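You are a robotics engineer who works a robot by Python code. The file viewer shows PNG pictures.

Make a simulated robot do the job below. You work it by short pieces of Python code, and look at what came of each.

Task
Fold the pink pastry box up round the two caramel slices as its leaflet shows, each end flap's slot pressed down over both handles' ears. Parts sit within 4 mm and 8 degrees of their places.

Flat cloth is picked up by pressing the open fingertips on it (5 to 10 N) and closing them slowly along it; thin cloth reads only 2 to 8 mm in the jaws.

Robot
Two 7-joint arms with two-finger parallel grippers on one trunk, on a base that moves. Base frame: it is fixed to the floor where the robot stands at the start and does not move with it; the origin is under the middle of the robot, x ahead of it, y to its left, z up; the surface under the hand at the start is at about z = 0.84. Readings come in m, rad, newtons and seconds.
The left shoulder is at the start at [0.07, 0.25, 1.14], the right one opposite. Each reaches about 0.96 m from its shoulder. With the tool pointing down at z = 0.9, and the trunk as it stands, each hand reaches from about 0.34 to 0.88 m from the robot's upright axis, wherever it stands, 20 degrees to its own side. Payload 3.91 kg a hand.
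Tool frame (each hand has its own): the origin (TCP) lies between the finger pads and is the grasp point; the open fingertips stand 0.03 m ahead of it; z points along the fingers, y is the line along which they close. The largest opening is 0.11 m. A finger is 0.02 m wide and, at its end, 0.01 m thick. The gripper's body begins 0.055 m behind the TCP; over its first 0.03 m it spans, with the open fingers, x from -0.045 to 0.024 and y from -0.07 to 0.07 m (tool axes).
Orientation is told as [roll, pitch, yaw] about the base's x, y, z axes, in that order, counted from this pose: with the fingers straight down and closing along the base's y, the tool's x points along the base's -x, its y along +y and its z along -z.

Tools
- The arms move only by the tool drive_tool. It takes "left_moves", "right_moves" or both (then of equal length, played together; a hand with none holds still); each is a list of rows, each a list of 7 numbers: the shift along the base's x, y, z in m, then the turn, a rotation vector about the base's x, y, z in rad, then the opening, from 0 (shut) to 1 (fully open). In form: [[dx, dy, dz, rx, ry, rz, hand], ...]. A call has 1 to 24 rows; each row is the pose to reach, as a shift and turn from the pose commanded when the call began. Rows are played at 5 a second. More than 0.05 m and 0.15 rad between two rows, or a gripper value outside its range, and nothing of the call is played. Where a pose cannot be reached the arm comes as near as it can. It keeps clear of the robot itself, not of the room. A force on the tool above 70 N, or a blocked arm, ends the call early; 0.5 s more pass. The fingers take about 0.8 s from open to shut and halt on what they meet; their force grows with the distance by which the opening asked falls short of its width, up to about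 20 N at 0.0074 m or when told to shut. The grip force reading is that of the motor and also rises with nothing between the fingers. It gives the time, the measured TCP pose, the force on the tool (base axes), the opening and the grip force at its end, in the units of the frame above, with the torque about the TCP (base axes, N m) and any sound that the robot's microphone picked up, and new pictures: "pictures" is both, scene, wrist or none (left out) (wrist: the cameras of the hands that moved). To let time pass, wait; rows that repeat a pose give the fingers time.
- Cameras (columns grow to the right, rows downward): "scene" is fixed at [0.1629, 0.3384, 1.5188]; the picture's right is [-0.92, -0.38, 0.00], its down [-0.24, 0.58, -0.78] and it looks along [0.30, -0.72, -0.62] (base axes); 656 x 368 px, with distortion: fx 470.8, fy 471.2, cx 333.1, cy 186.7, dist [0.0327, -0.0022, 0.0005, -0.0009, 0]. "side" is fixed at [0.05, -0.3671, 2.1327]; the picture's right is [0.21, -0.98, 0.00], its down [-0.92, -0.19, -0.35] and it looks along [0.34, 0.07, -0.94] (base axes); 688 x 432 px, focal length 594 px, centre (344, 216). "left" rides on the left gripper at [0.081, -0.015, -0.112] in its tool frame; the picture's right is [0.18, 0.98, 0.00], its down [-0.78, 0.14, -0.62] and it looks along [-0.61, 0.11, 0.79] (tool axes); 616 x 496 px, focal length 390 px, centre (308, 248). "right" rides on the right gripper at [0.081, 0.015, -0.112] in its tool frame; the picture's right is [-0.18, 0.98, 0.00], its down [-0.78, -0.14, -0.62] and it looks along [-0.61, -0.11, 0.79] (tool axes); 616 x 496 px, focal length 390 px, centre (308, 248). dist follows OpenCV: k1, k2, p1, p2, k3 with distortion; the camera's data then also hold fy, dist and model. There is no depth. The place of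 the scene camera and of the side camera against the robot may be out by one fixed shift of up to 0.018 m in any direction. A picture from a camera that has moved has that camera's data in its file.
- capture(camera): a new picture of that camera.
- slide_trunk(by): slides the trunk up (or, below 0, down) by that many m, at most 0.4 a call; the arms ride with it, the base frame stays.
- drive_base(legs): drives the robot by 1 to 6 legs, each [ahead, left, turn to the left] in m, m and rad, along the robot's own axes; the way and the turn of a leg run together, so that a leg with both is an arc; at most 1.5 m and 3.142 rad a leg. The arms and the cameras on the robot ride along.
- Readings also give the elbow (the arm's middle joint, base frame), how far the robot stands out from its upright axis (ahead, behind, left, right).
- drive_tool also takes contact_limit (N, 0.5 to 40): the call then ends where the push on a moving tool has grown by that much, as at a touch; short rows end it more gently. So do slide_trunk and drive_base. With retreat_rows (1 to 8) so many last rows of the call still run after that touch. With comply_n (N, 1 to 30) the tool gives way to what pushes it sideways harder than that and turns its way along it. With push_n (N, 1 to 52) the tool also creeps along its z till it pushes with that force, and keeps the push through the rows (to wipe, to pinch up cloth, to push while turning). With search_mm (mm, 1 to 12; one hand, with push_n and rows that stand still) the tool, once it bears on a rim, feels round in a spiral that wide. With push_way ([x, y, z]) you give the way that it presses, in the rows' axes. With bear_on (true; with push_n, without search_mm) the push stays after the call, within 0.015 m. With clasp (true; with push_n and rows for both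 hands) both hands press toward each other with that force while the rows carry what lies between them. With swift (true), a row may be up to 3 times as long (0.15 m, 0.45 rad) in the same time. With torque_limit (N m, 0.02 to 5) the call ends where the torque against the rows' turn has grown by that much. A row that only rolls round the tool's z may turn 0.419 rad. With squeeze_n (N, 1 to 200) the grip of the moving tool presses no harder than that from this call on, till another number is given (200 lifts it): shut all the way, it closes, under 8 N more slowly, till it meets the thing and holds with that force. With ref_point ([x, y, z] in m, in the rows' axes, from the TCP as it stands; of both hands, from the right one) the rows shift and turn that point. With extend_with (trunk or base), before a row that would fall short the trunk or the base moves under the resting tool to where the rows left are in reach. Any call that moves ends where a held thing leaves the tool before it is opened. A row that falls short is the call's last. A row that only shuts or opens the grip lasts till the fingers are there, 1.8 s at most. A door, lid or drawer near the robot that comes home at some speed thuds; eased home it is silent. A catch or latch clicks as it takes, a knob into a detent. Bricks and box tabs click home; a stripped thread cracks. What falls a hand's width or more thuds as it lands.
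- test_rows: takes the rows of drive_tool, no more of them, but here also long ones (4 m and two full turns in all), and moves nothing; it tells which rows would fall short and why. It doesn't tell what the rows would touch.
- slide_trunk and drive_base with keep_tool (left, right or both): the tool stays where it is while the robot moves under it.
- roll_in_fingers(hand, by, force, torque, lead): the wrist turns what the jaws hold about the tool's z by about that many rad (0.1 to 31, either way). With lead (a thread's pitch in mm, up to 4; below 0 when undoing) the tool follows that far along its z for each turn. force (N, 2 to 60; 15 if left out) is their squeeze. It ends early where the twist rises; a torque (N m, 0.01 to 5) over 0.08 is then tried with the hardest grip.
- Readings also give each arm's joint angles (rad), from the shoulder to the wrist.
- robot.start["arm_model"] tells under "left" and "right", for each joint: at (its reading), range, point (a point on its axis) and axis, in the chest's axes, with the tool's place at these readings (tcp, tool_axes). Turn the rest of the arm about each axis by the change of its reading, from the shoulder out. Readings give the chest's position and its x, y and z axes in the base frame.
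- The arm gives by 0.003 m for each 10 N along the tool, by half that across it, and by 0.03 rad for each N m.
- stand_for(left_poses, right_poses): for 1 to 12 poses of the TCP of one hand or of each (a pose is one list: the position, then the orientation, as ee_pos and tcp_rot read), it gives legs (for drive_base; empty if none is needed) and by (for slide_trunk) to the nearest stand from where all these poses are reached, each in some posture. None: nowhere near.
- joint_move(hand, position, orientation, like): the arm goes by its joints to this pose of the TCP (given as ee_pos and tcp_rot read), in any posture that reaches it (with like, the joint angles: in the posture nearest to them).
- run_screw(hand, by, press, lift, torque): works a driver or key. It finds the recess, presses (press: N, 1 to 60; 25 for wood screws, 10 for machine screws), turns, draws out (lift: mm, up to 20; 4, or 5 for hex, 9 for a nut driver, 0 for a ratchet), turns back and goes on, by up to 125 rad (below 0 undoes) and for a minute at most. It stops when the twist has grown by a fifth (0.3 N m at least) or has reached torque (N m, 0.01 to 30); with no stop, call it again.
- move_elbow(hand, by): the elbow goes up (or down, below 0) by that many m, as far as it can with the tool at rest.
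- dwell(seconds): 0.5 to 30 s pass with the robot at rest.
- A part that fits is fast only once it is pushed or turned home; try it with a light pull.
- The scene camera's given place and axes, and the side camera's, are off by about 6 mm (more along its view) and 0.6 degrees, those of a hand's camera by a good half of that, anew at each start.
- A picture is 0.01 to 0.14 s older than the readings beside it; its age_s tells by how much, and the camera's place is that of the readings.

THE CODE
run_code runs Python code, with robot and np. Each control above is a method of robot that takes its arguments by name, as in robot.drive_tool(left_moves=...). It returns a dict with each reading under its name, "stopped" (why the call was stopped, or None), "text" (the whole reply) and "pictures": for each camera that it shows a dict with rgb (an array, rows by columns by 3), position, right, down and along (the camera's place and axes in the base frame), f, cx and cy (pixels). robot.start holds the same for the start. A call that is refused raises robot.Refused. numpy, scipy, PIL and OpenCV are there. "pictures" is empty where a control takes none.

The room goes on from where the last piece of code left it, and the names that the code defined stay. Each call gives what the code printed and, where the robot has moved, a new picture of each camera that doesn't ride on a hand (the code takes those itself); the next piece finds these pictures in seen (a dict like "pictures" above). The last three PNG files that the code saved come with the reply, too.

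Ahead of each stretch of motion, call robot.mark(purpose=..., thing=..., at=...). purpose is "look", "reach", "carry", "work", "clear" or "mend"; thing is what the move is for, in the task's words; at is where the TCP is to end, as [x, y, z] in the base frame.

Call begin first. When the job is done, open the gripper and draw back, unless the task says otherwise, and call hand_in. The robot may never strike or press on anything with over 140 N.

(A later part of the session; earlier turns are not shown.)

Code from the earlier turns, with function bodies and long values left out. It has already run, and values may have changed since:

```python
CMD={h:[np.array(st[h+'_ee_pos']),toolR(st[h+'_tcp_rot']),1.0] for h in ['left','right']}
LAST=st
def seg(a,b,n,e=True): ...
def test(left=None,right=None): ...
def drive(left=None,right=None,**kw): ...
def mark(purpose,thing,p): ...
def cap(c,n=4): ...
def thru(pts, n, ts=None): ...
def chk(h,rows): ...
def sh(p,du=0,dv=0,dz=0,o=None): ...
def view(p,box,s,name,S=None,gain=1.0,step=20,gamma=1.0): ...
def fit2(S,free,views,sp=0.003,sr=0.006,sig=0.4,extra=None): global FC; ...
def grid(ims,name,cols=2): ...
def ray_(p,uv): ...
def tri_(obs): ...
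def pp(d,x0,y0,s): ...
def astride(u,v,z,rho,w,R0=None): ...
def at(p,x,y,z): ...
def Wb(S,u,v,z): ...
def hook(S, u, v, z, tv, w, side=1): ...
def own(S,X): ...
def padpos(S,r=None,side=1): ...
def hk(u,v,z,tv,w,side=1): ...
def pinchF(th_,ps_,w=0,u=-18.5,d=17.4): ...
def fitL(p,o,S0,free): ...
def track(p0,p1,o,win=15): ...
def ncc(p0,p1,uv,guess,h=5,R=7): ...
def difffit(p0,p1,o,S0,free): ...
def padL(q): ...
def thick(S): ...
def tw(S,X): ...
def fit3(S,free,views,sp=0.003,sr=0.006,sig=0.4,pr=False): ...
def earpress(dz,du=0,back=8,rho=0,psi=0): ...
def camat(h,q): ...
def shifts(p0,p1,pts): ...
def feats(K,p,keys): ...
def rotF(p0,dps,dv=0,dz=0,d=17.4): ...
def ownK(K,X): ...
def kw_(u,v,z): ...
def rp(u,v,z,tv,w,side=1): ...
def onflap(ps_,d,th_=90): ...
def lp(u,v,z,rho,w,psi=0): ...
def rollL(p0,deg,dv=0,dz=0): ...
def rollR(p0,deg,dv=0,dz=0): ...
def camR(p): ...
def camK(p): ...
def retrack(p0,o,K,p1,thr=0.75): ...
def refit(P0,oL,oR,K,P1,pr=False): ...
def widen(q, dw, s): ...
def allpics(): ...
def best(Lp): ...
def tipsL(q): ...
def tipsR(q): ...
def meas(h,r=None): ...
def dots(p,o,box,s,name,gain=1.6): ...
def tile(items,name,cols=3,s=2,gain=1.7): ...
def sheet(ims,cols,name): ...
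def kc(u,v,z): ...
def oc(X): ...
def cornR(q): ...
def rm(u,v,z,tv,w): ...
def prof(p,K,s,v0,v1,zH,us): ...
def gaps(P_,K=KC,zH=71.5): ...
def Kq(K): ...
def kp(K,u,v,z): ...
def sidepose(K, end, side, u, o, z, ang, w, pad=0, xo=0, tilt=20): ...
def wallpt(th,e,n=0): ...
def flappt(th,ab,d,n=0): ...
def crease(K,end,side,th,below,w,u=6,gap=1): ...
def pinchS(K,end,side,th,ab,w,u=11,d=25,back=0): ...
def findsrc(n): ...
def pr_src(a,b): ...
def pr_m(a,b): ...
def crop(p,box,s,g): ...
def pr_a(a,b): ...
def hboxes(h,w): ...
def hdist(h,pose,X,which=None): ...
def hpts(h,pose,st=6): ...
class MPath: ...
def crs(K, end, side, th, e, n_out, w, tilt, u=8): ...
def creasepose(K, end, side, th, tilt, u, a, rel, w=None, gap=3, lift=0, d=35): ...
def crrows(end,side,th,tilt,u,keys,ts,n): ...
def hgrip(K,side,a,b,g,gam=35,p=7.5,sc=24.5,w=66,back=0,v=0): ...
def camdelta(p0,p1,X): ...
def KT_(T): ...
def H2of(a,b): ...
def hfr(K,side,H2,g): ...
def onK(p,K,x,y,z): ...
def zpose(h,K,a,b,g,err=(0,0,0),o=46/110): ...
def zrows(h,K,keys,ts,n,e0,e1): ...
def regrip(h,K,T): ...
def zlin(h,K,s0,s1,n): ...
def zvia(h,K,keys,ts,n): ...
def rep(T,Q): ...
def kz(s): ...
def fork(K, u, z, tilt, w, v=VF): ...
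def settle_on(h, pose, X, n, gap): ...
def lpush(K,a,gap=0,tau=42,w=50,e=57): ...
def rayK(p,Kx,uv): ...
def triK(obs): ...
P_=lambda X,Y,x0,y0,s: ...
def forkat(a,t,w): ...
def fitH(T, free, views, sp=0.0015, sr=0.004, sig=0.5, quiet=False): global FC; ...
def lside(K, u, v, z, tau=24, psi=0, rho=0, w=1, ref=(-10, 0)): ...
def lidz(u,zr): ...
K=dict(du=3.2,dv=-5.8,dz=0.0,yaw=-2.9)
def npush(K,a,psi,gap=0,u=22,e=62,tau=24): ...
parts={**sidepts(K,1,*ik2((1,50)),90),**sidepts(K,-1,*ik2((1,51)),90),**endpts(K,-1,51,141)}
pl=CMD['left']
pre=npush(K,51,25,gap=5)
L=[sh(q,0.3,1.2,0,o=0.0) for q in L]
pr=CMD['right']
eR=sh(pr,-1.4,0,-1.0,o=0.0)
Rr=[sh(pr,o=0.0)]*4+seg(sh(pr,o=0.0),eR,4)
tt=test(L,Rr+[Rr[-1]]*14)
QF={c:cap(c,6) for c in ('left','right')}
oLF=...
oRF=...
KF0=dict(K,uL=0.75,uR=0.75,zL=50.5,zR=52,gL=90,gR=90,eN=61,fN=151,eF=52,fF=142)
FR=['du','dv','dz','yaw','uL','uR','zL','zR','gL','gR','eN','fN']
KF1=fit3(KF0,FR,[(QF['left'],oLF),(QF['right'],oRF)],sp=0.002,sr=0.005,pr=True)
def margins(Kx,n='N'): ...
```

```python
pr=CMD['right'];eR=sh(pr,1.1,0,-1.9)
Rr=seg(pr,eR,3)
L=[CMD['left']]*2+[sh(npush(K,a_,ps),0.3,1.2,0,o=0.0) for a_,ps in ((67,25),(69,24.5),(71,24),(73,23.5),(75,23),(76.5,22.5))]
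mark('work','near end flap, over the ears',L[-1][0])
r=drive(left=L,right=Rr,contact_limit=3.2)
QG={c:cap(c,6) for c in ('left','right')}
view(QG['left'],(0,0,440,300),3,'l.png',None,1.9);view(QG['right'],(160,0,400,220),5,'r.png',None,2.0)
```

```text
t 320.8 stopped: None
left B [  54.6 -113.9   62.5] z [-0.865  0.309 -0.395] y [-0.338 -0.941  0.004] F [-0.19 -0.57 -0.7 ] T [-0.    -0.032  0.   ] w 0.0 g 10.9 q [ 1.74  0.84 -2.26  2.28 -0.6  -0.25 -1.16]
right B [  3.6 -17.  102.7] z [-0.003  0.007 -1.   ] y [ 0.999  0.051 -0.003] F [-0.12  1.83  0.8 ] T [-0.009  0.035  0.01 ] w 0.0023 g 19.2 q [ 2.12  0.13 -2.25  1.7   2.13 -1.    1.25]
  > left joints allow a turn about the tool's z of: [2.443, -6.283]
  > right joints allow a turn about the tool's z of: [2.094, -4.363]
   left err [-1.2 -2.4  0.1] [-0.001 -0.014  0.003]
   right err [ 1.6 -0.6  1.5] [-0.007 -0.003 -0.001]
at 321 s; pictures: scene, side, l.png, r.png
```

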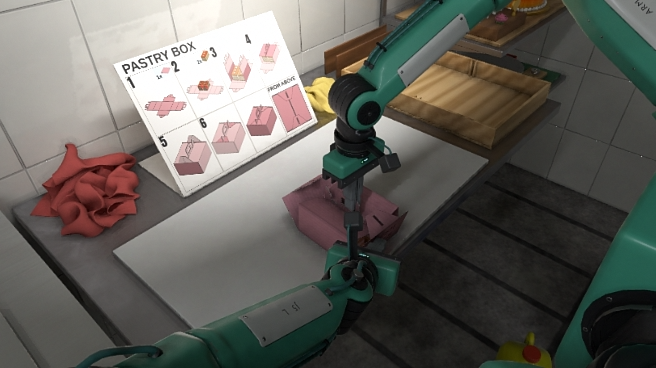

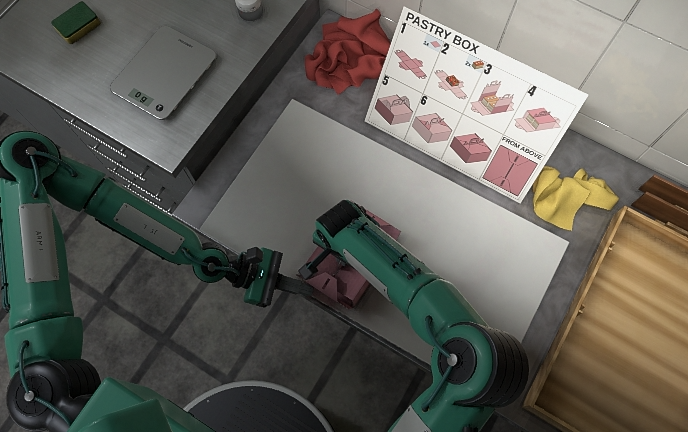

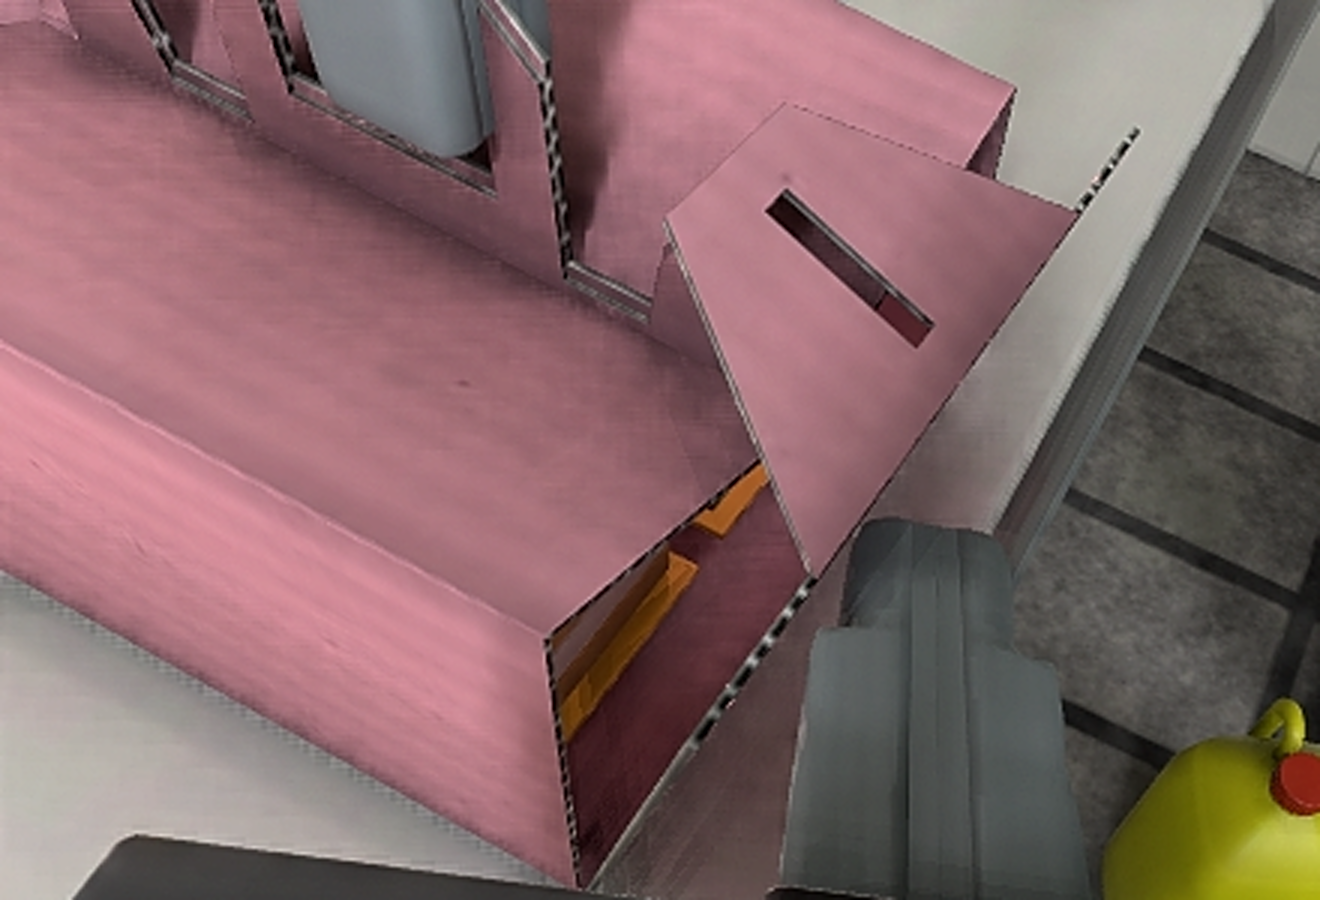

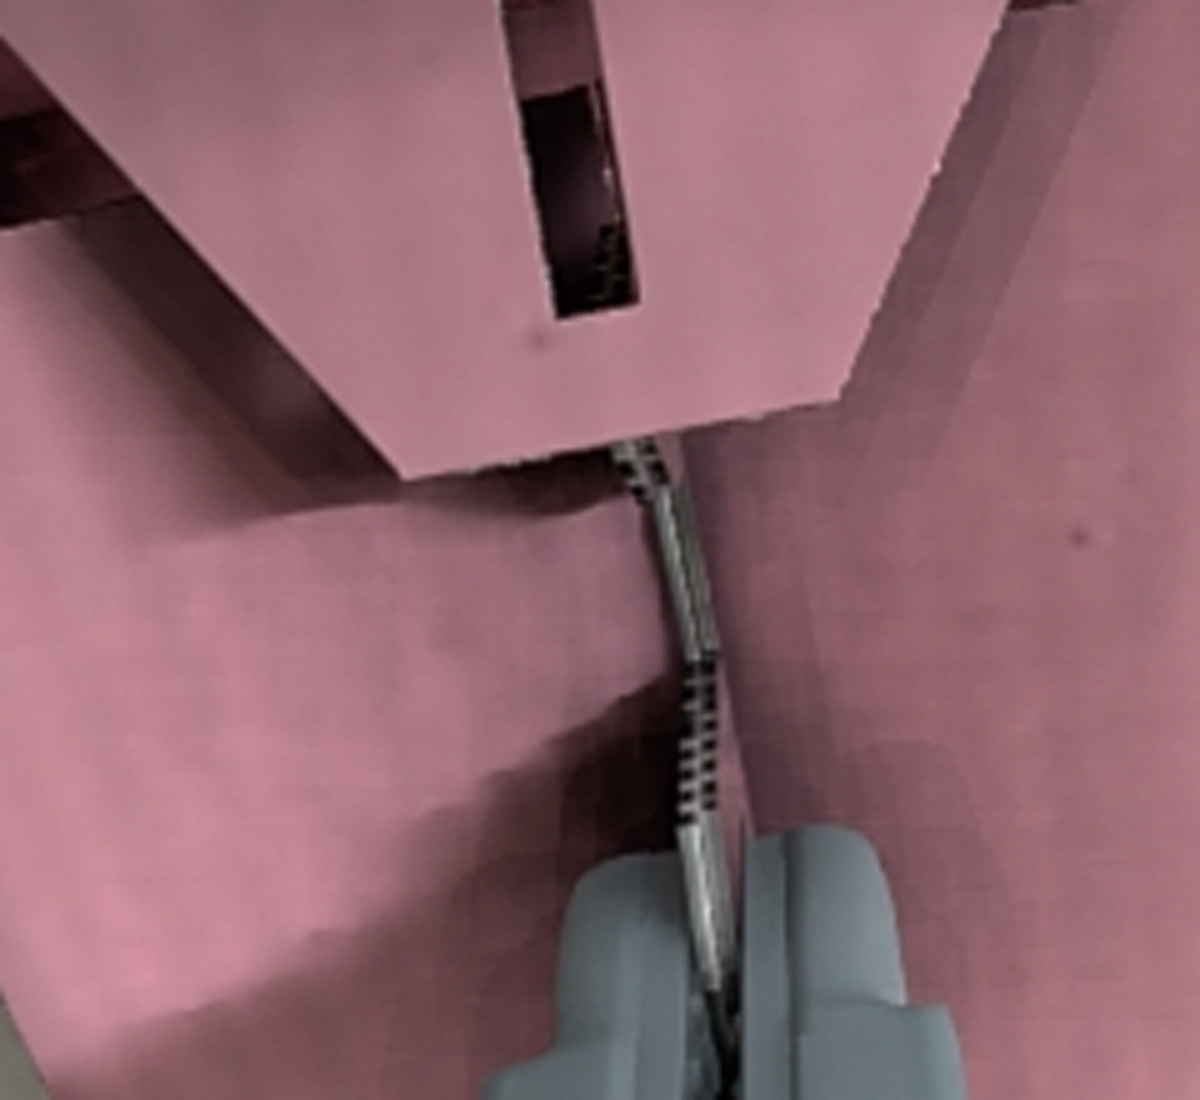

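```python
oLG=pp({('w',1,-1,1):(544,638),('b',1,-1,0):(583,889),('w',-1,-1,1):(1016,89),('ew',1,-1,0):(700,742),('ew',-1,-1,0):(1137,130),('fb',1,-1,1):(816,578),('fb',-1,-1,1):(1079,211),('ft',1,-1,1):(668,217),('ft',-1,-1,1):(786,102),
 ('hroot',1,-1,1):(565,278),('ein',1,-1,1):(649,322),('hole0',1,-1,1):(496,195),('ch',1,-1,1):(541,82),('hole0',1,1,1):(289,90)},0,0,3)
oRG=pp({('ft',-1,-1,1):(402,477),('ft',1,-1,1):(840,397),('ch',-1,-1,1):(677,826),('ch',1,-1,1):(718,810),('hroot',1,-1,1):(721,650)},160,0,5)
KG=fit3(dict(KF1,eN=72,fN=158),['du','dv','dz','yaw','uL','zL','gL','eN','fN'],[(QG['left'],oLG),(QG['right'],oRG)],sp=0.002,sr=0.005)
off=76.5-KG['eN'];print(off)
L=[sh(npush(K,a_,ps),0.3,1.2,0,o=0.0) for a_,ps in ((78.5,22),(81,21),(84,20),(87,19),(89.5,18),(88+off,17.5),(88.6+off,17.5),(88.6+off,17.5))]
mark('work','near end flap, slot over both ears',L[-1][0])
r=drive(left=L,contact_limit=3.5)
QH={c:cap(c,6) for c in ('left','right')}
view(QH['left'],(0,0,440,300),3,'l.png',None,1.9);view(QH['right'],(160,0,400,220),5,'r.png',None,2.0)
```

```text
rms 0.66 {'du': '2.6+-1.5', 'dv': '-4.9+-1.5', 'dz': '-1.4+-1.5', 'yaw': '-2.6+-0.2', 'uL': '-0.1+-0.2', 'zL': '50.0+-0.2', 'gL': '89.6+-0.3', 'eN': '74.0+-0.1', 'fN': '158.8+-0.3'} [-0.   0.  -0.1 -0.6 -0.5  0.3  0.  -0.   0.1 -0.5  0.3 -0.3]
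2.462116192657689
t 322.6 stopped: None
left B [ 54.  -95.8  62.8] z [-0.89   0.233 -0.391] y [-0.254 -0.967  0.002] F [-0.16 -0.79  0.4 ] T [ 0.028 -0.01   0.   ] w 0.0 g 10.5 q [ 1.65  0.87 -2.13  2.2  -0.67 -0.06 -1.14]
  > left joints allow a turn about the tool's z of: [2.618, -6.283]
   left err [-2.8 -2.2 -1.5] [-0.002 -0.017  0.002]
at 323 s; pictures: scene, side, l.png, r.png
```

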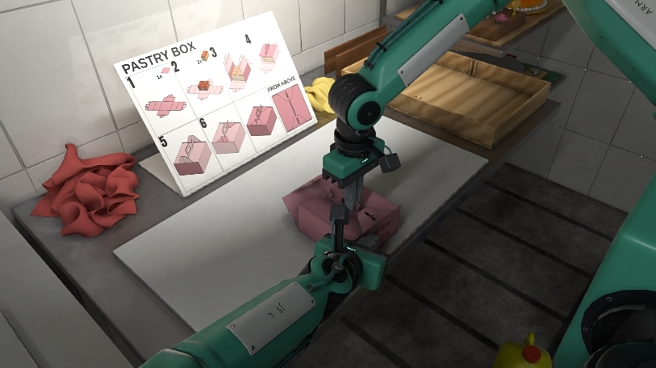

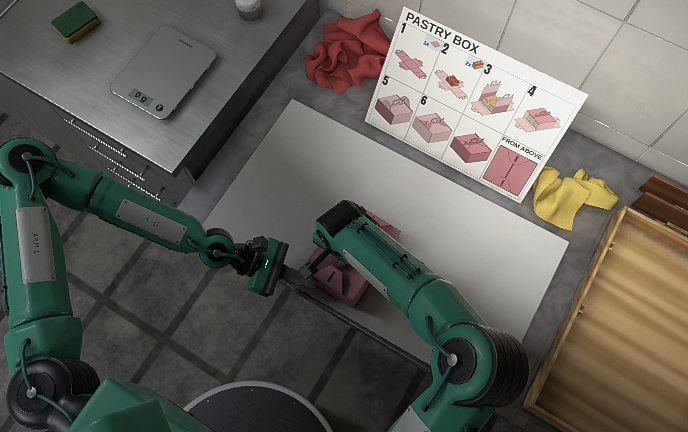

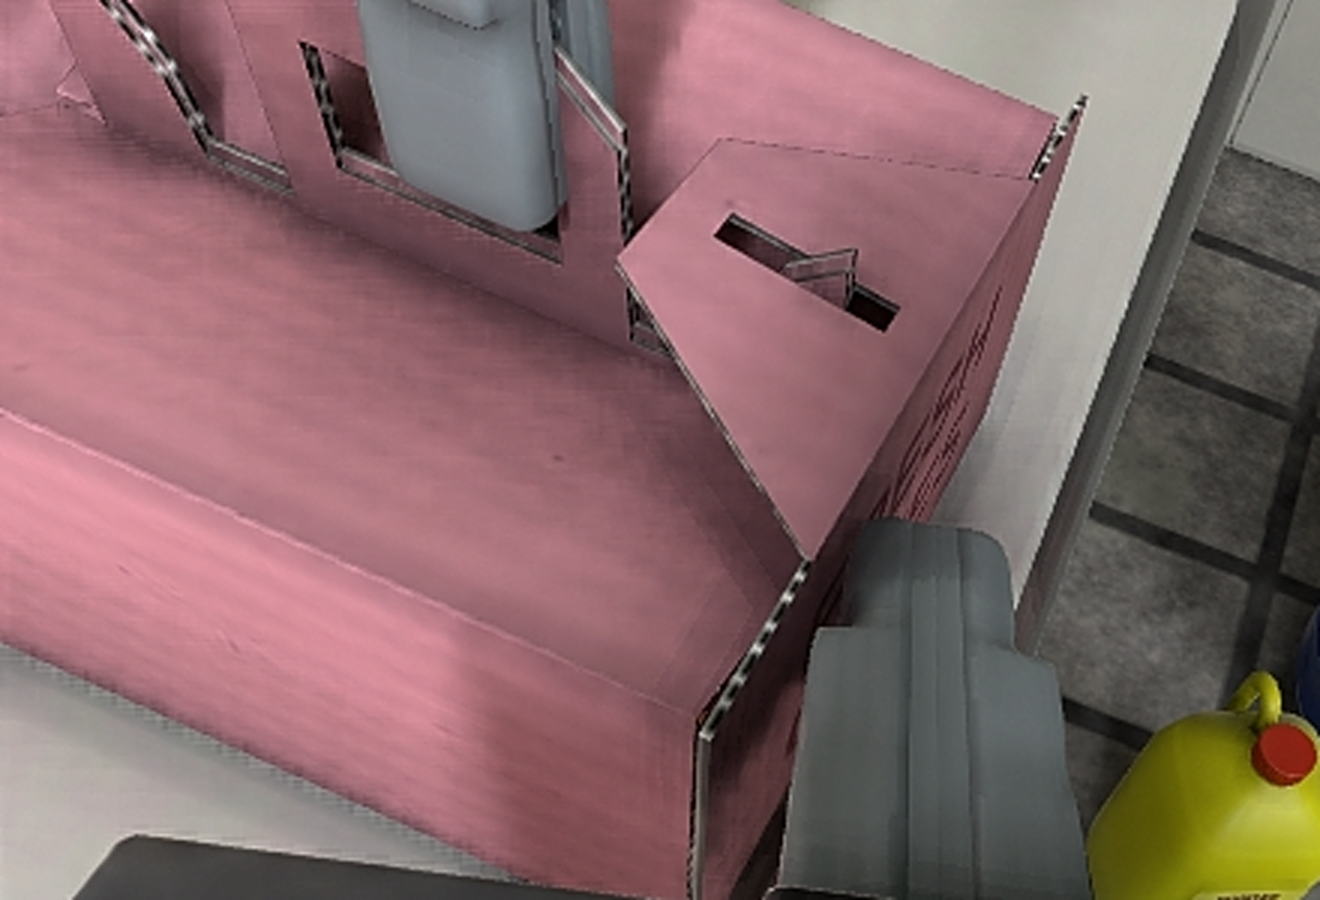

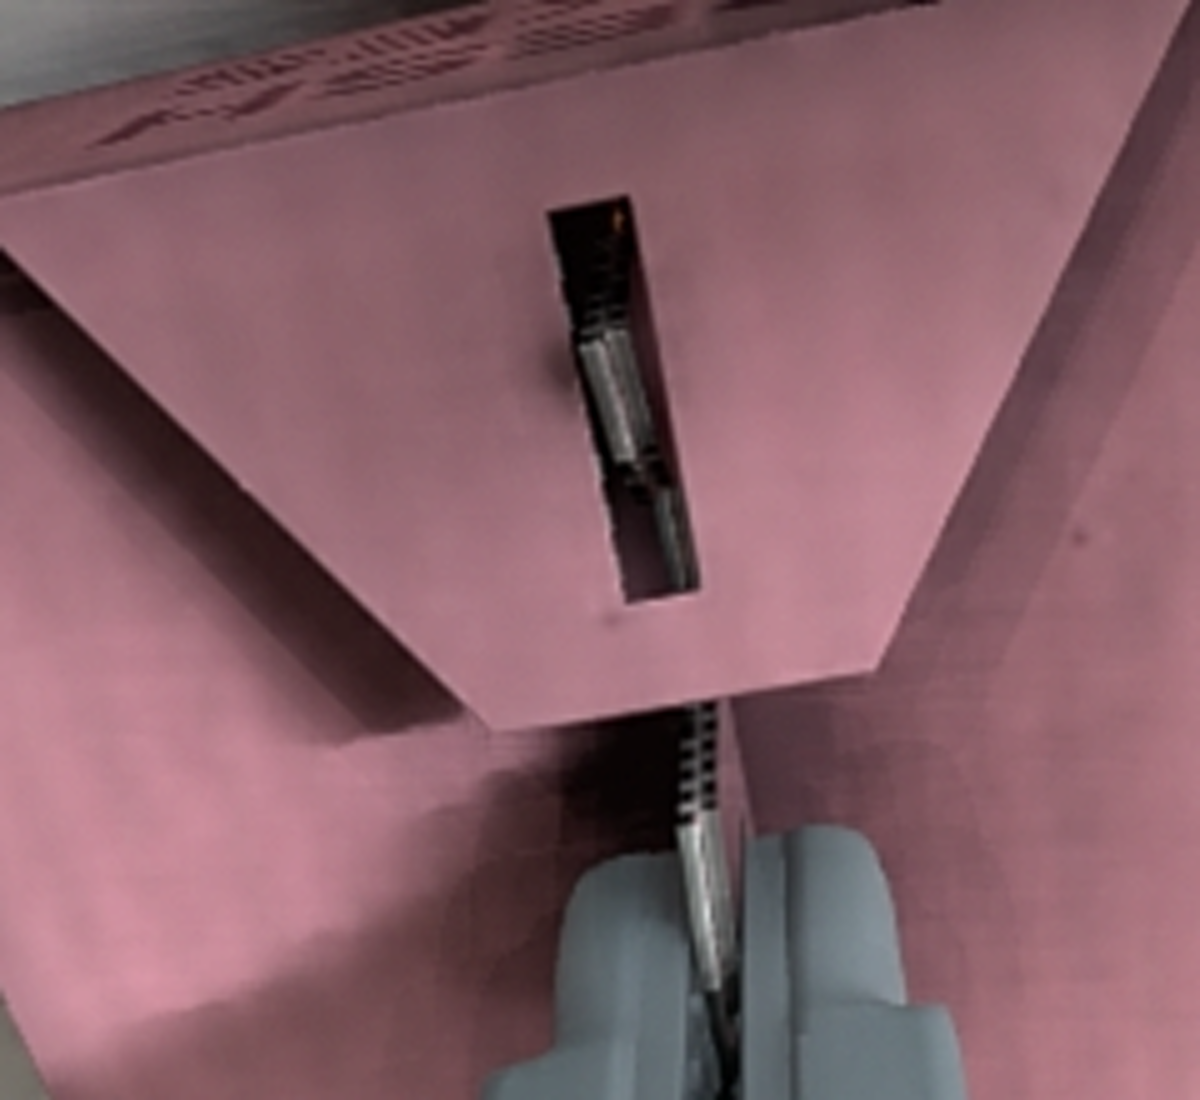

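```python
oLH_=pp({('w',1,-1,1):(693,719),('ew',1,-1,0):(706,735),('ew',-1,-1,0):(1085,97),('fb',1,-1,1):(811,562),('fb',-1,-1,1):(1036,180),('ft',1,-1,1):(619,260),('ft',-1,-1,1):(720,138),
 ('hroot',1,-1,1):(631,339),('hole0',1,-1,1):(562,263),('ch',1,-1,1):(619,148),('hole0',1,1,1):(337,167),('ear',-1,-1,1):(857,249),('ear',1,-1,1):(849,270),('ein',1,1,1):(206,152)},0,0,3)
oRH_=pp({('ft',-1,-1,1):(492,730),('ft',1,-1,1):(877,670),('ch',-1,-1,1):(677,826),('ch',1,-1,1):(718,810),('ear',-1,-1,1):(578,346),('ear',1,-1,1):(622,330),('s0',-1,-1,1):(547,211),('s0',1,-1,1):(629,194)},160,0,5)
KH2=fit3(dict(KG,eN=88,fN=177),['du','dv','dz','yaw','uL','zL','zR','gL','eN','fN'],[(QH['left'],oLH_),(QH['right'],oRH_)],sp=0.002,sr=0.005,pr=True)
margins(KH2)
m=meas('left');Kh=dict(K);print('closed push: hand to wall by model',hdist('left',m,endpts(Kh,-1,KH2['eN'],180)['endN'])[0])
def astr(K,v,z,rho,w=27.5,u=17,psi=3,tau=22): return lside(K,u,v,z,tau,psi,rho,w,(-10,-w/2))
def corners(K,q): return [ownK(K,q[0]+q[1]@np.array([-0.01,s*q[2]*0.055,0.03])).round(1) for s in (-1,1)]
print(corners(K,astr(K,-45.5,74,10)))
pl=CMD['left'];print(corners(K,pl))
kk=[pl,astr(K,-87,58,3,6,u=26,psi=15,tau=24),astr(K,-84,80,14,18,u=22,psi=10,tau=23),astr(K,-64,81,20,27.5,u=18,psi=5),astr(K,-48,78,16),astr(K,-45.8,75,11)]
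L2=thru(kk,14,[0,0.16,0.4,0.64,0.86,1])
parts={**sidepts(K,1,*ik2((1,67)),90),**sidepts(K,-1,*ik2((1,67)),90),**endpts(K,-1,87.3,177)}
upR=sh(CMD['right'],0,0,15.5)
for q in L2: print(corners(K,q),clr('left',q,parts)[:2],hh(q,upR))
print(chk('left',L2),test(L2+[astr(K,-45.5,59,10)]))
```

```text
rms 0.71 {'du': '2.8+-1.5', 'dv': '-6.4+-1.5', 'dz': '0.5+-1.5', 'yaw': '-2.9+-0.2', 'uL': '-0.4+-0.2', 'zL': '49.1+-0.2', 'zR': '50.1+-0.2', 'gL': '89.0+-0.4', 'eN': '88.5+-0.1', 'fN': '172.7+-0.3'} [ 0.4  0.1  0.1  0.   1.6 -0.2 -0.3 -0.1 -0.1  0.4  0.1  0.3]
[(('fb', 1, -1, 1), [0.5, -2.3]), (('hole0', 1, -1, 1), [1.0, -0.5]), (('ch', 1, -1, 1), [-0.2, 1.8]), (('hole0', 1, 1, 1), [-0.2, -1.6]), (('ch', -1, -1, 1), [-1.2, -0.5]), (('ear', -1, -1, 1), [-1.4, 0.1])]
rel 84.2 flap tip radius 85.4 ear radii [80.3, 81.3] tips u [0.12, -1.63]
closed push: hand to wall by model -0.267973659717363
[array([ 17. , -45.5,  74. ]), array([ 17.4, -72.6,  69.6])]
[array([ 26.8, -83.3,  43.7]), array([ 26.8, -83.3,  43.7])]
[array([ 26.5, -85.5,  50.2]), array([ 25.8, -88.1,  50.1])] [(-1.5, 'endN'), (0.6, 'flapN')] 40.2
[array([ 26.1, -86.9,  56.5]), array([ 24.8, -92. ,  56.3])] [(-0.0, 'endN'), (0.2, 'flapN')] 40.8
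[array([ 25.4, -86.8,  63.7]), array([ 23.7, -95.3,  62.9])] [(0.5, 'endN'), (1.1, 'flapN')] 42.8
[array([ 24.3, -86.2,  71.9]), array([ 22.4, -98.2,  70.2])] [(0.9, 'flapN'), (1.0, 'endN')] 39.7
[array([ 22.9, -85. ,  78.3]), array([  21.2, -100.5,   75.2])] [(7.4, 'endN'), (7.4, 'flapN')] 31.3
[array([ 21.5, -83. ,  80.3]), array([  20.3, -101.6,   75.8])] [(9.2, 'endN'), (9.2, 'flapN')] 26.5
[array([ 20.2, -77.9,  80.6]), array([ 19.7, -99.1,  74.9])] [(8.4, 'endN'), (8.4, 'flapN')] 22.8
[array([ 19.1, -70.7,  80.8]), array([ 19.4, -94.4,  73.6])] [(8.0, 'flapN'), (9.4, 'endN')] 19.9
[array([ 18. , -63.8,  81. ]), array([ 19.2, -89.9,  72.3])] [(7.7, 'flapN'), (9.8, 'handleL')] 17.7
[array([ 17.6, -57.9,  80. ]), array([ 18.9, -84.2,  71.9])] [(6.5, 'flapN'), (8.8, 'endN')] 18.8
[array([ 17.3, -51.9,  79.1]), array([ 18.7, -78.3,  71.5])] [(3.0, 'endN'), (3.0, 'flapN')] 20.2
[array([ 17. , -48.1,  78. ]), array([ 18.5, -74.6,  71. ])] [(-0.5, 'endN'), (-0.5, 'flapN')] 19.6
[array([ 17. , -46.4,  76.6]), array([ 18. , -73.2,  70.6])] [(-1.8, 'flapN'), (-1.7, 'endN')] 18.0
[array([ 17. , -45.8,  75. ]), array([ 17.6, -72.9,  70.1])] [(-2.1, 'flapN'), (-2.0, 'endN')] 17.2
[0.008 0.072] every row is in reach
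at 323 s; pictures: scene, side
```

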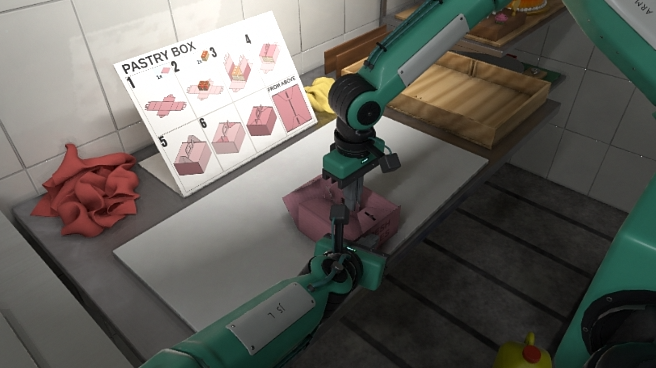

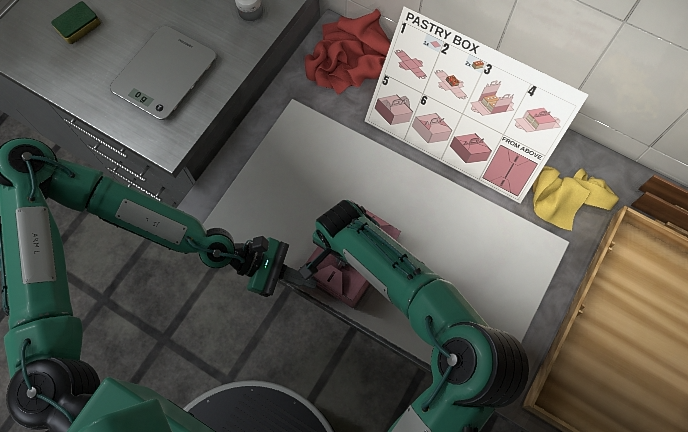

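```python
Q={}
for c in ['left','right','scene','side']:
    r=robot.capture(camera=c)
    Q[c]=r['pictures'][c]
print(K)
for h in ['left','right']:
    print(h,CMD[h])
print(L2[-1] if 'L2' in globals() else None, len(L2))
view(Q['left'],(0,0,616,496),2,'a.png',None,1.6)
view(Q['right'],(0,0,616,496),2,'b.png',None,1.6)
view(Q['scene'],(0,0,656,368),2,'c.png',None,1.0)
```

```text
{'du': 3.2, 'dv': -5.8, 'dz': 0.0, 'yaw': -2.9}
left [array([ 0.3298, -0.2036,  0.9174]), array([[-0.0297, -0.9973, -0.0668],
       [-0.4056,  0.0731, -0.9111],
       [ 0.9135, -0.    , -0.4067]]), 0.0]
right [array([ 0.3851, -0.2803,  0.9543]), array([[-0.9294,  0.369 ,  0.    ],
       [ 0.369 ,  0.9294,  0.    ],
       [ 0.    ,  0.    , -1.    ]]), 0.0]
[array([ 0.3528, -0.2211,  0.9453]), array([[-0.2986, -0.9069, -0.2971],
       [-0.2872,  0.3823, -0.8783],
       [ 0.9101, -0.1769, -0.3746]]), 0.25] 14
at 323 s; pictures: a.png, b.png, c.png
```

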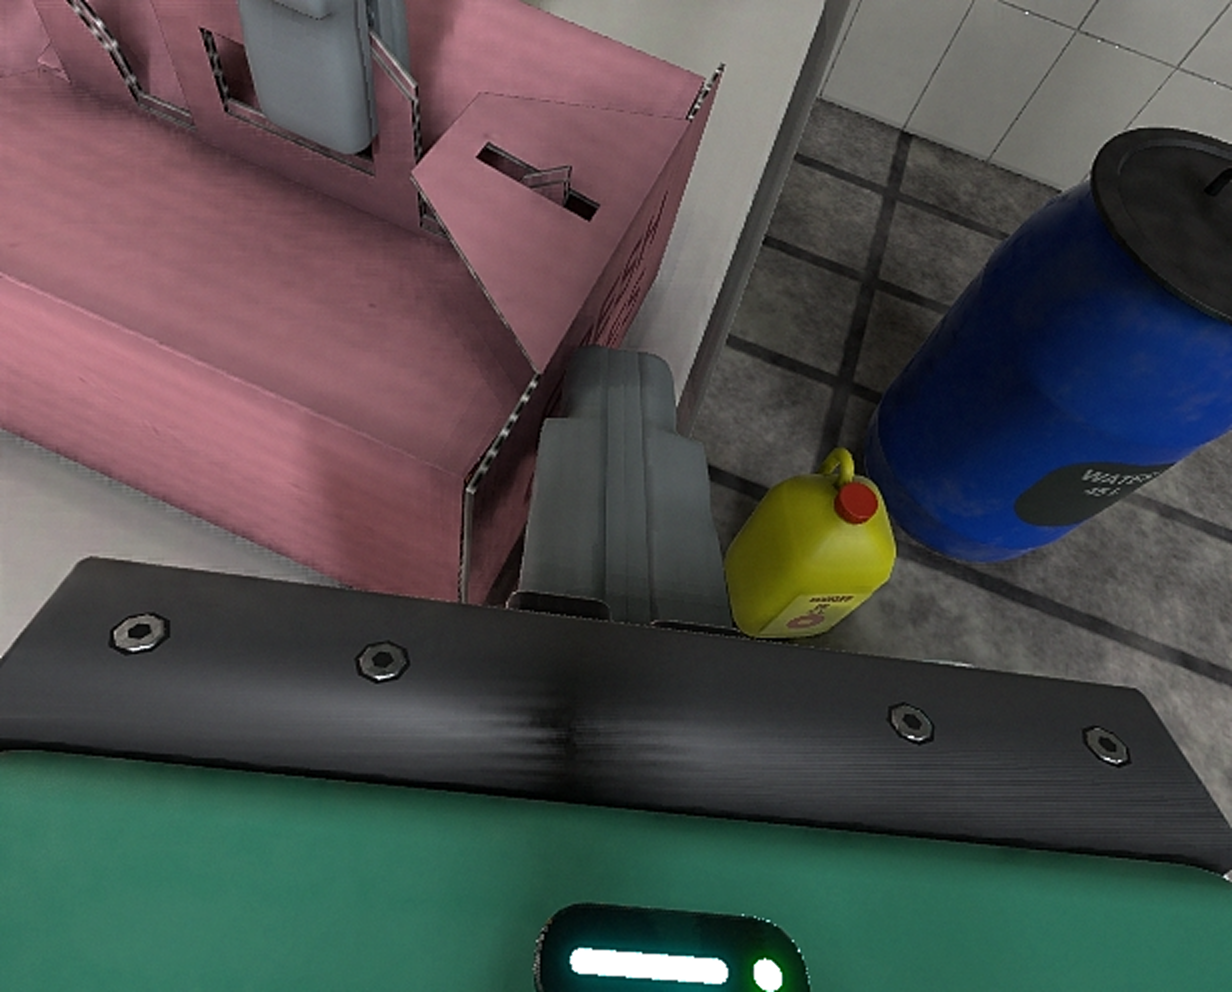

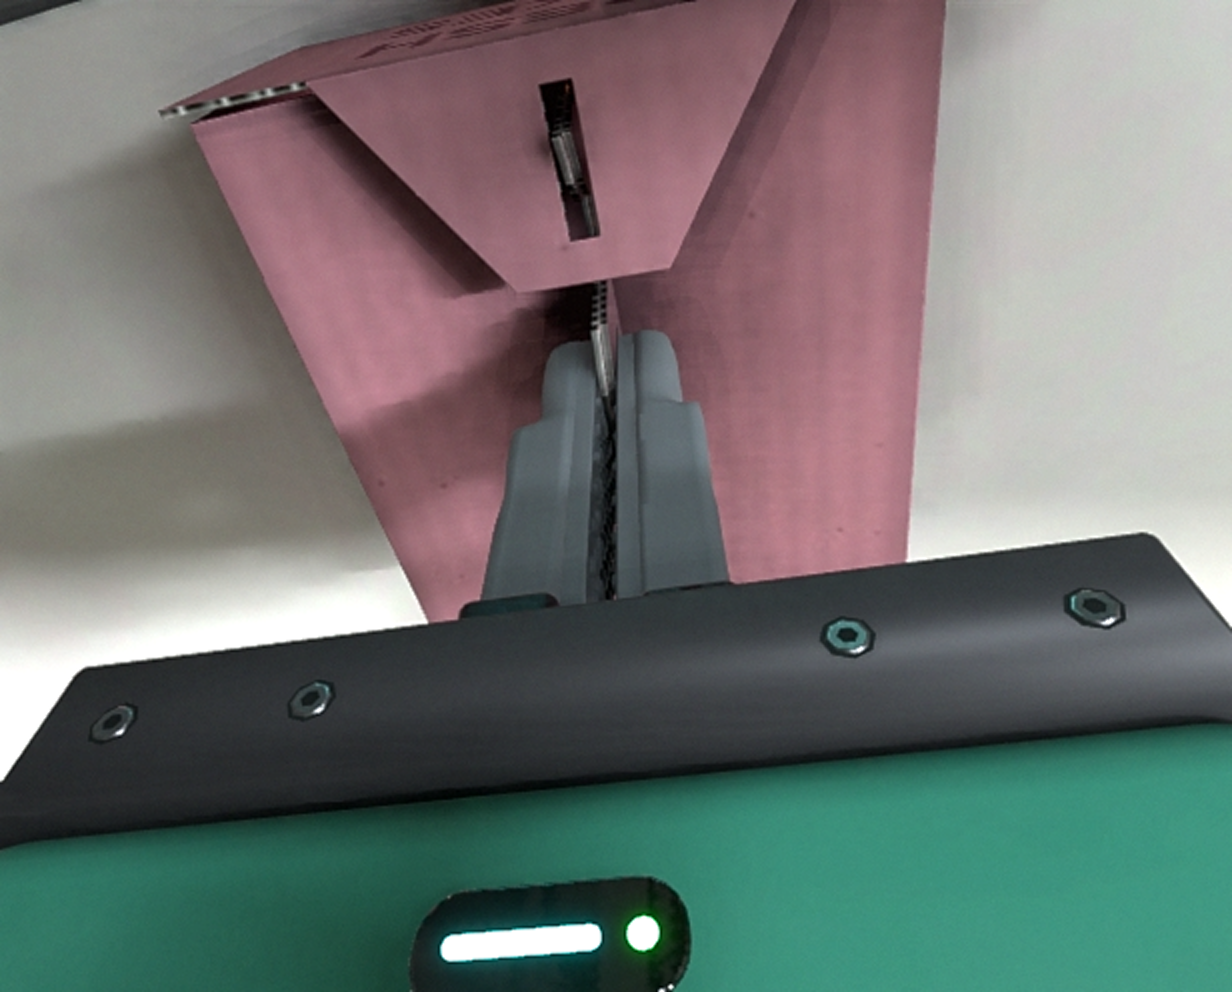

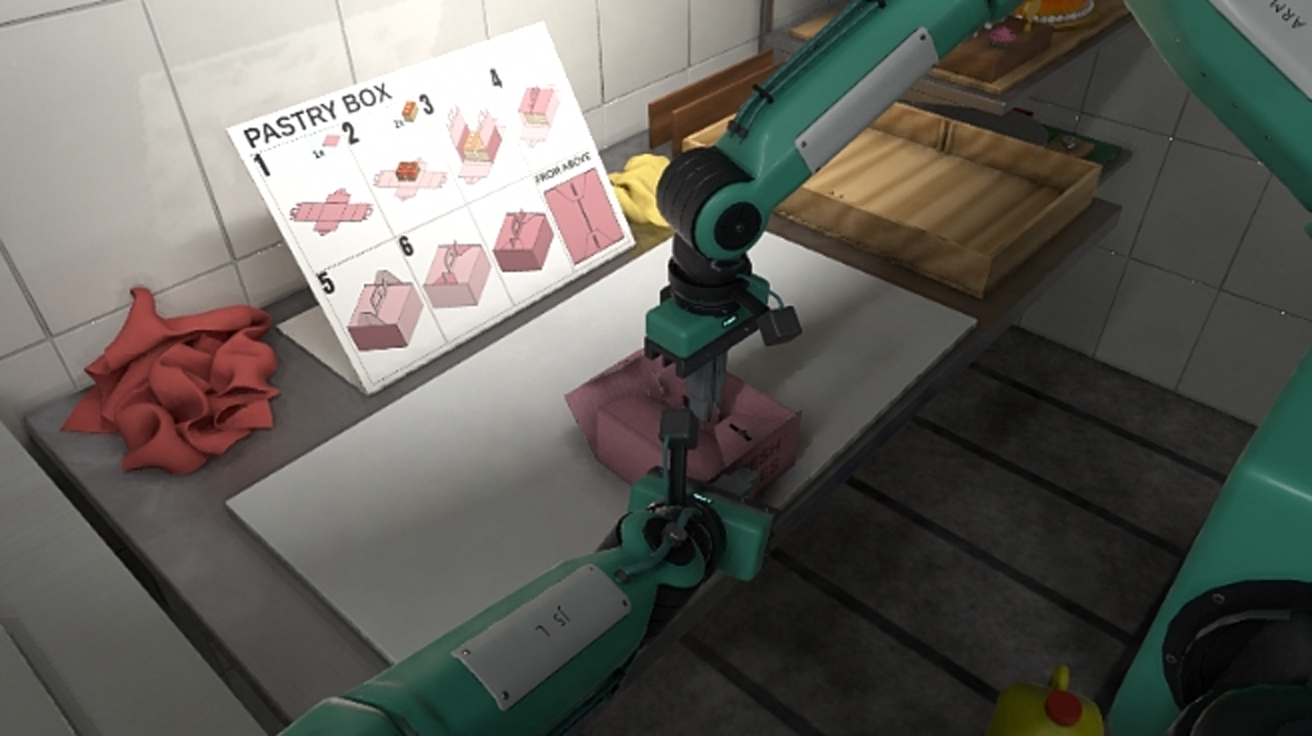

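```python
np.set_printoptions(precision=1,suppress=True,linewidth=200)
c0=corners(K,CMD['left'])
print(type(c0)); print(c0)
for i,q in enumerate(L2):
    print(i,round(q[2]*110,1),corners(K,q))
print(LAST['text'][:1500] if isinstance(LAST,dict) and 'text' in LAST else LAST.keys())
print(KH2)
import dis
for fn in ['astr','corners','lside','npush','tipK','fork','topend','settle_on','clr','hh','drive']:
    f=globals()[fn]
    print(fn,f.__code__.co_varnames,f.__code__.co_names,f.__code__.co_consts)
```

```text
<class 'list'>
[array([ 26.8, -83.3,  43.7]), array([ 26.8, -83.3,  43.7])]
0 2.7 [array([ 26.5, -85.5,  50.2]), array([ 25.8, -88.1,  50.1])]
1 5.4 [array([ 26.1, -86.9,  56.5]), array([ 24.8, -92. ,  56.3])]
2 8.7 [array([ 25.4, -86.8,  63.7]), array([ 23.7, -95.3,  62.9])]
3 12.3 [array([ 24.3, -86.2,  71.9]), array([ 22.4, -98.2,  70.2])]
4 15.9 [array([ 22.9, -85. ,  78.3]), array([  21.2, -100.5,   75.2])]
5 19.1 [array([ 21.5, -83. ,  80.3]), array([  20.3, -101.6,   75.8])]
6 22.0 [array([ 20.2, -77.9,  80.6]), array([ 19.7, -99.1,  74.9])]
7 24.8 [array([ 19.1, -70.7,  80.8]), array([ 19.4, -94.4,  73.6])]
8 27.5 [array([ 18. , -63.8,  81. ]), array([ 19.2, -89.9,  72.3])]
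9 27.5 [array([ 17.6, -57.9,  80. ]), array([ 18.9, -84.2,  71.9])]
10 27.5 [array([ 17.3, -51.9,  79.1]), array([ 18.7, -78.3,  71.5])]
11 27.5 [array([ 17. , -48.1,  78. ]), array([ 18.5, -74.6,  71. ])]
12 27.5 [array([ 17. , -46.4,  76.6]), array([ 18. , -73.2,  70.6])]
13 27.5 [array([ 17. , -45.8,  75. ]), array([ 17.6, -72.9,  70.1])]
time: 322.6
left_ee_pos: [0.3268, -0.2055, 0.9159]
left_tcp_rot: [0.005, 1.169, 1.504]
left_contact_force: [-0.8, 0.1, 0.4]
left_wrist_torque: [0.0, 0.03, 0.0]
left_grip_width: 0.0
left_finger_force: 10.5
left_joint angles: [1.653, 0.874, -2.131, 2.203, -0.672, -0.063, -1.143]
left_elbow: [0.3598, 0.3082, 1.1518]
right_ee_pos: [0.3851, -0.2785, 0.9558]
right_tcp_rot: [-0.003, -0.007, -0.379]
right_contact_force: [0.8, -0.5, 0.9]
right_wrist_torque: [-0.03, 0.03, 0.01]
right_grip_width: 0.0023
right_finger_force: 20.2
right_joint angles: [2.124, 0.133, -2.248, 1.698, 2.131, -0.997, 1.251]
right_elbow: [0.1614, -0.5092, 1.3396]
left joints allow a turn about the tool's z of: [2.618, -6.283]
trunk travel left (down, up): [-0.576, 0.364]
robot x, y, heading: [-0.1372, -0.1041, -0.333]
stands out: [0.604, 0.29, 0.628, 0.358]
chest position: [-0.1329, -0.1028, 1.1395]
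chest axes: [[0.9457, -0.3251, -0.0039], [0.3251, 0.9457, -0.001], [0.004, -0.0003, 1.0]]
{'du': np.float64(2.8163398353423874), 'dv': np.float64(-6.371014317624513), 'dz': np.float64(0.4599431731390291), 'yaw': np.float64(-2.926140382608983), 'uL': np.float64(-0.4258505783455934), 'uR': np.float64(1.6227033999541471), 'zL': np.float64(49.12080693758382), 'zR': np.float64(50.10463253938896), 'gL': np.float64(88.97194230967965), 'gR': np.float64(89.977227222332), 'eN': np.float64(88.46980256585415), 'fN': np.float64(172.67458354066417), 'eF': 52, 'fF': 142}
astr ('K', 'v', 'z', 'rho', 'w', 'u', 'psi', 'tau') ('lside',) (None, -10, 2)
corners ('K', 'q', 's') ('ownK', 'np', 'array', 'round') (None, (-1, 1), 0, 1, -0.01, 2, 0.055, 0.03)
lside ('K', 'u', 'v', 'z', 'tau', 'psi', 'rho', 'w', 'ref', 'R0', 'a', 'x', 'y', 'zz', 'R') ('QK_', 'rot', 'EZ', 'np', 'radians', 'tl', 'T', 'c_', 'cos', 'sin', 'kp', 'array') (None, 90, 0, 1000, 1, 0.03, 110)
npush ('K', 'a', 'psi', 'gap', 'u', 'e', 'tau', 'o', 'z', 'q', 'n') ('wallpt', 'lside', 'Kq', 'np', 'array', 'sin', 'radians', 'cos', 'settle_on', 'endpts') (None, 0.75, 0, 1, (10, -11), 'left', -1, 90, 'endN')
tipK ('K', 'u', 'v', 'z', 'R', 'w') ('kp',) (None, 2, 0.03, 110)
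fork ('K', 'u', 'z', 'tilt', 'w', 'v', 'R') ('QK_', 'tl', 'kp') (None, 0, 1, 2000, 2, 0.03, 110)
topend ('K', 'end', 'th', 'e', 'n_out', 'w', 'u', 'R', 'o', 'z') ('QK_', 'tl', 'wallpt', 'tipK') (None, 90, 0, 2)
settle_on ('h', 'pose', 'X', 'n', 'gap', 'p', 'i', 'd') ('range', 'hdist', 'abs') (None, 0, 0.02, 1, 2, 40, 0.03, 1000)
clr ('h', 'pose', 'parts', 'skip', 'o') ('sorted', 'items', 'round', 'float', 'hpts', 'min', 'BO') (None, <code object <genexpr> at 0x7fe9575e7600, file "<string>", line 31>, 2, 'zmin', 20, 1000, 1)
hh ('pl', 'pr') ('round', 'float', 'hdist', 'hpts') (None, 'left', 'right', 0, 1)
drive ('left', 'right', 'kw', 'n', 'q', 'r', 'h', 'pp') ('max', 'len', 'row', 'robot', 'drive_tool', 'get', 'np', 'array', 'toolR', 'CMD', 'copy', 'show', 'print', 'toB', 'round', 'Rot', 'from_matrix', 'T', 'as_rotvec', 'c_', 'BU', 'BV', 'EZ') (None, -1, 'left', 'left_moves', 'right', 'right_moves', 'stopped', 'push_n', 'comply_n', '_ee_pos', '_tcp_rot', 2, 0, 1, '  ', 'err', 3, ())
at 323 s; pictures: none, as the robot has not moved
```

```python
up=sh(CMD['right'],0,0,17)
mark('work','handles: raise the ears through the near end flap\'s slot',up[0])
r=drive(right=seg(CMD['right'],up,6),contact_limit=6,pictures='none')
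Q={c:robot.capture(camera=c)['pictures'][c] for c in ['left','right','scene','side']}
view(Q['left'],(0,0,440,300),3,'a.png',None,1.9)
view(Q['right'],(160,0,400,220),5,'b.png',None,2.0)
```

```text
t 324.3 stopped: None
right B [  4.2 -16.5 118.3] z [-0.  0. -1.] y [ 1.   0.1 -0. ] F [-0.8 -0.1  0.3] T [ 0. -0. -0.] w 0.0023 g 20.3 q [ 2.1  0.1 -2.2  1.7  2.1 -1.   1.2]
  > right joints allow a turn about the tool's z of: [2.094, -4.363]
   right err [ 2.2 -0.   0.1] [-0. -0. -0.]
at 324 s; pictures: scene, side, a.png, b.png
```

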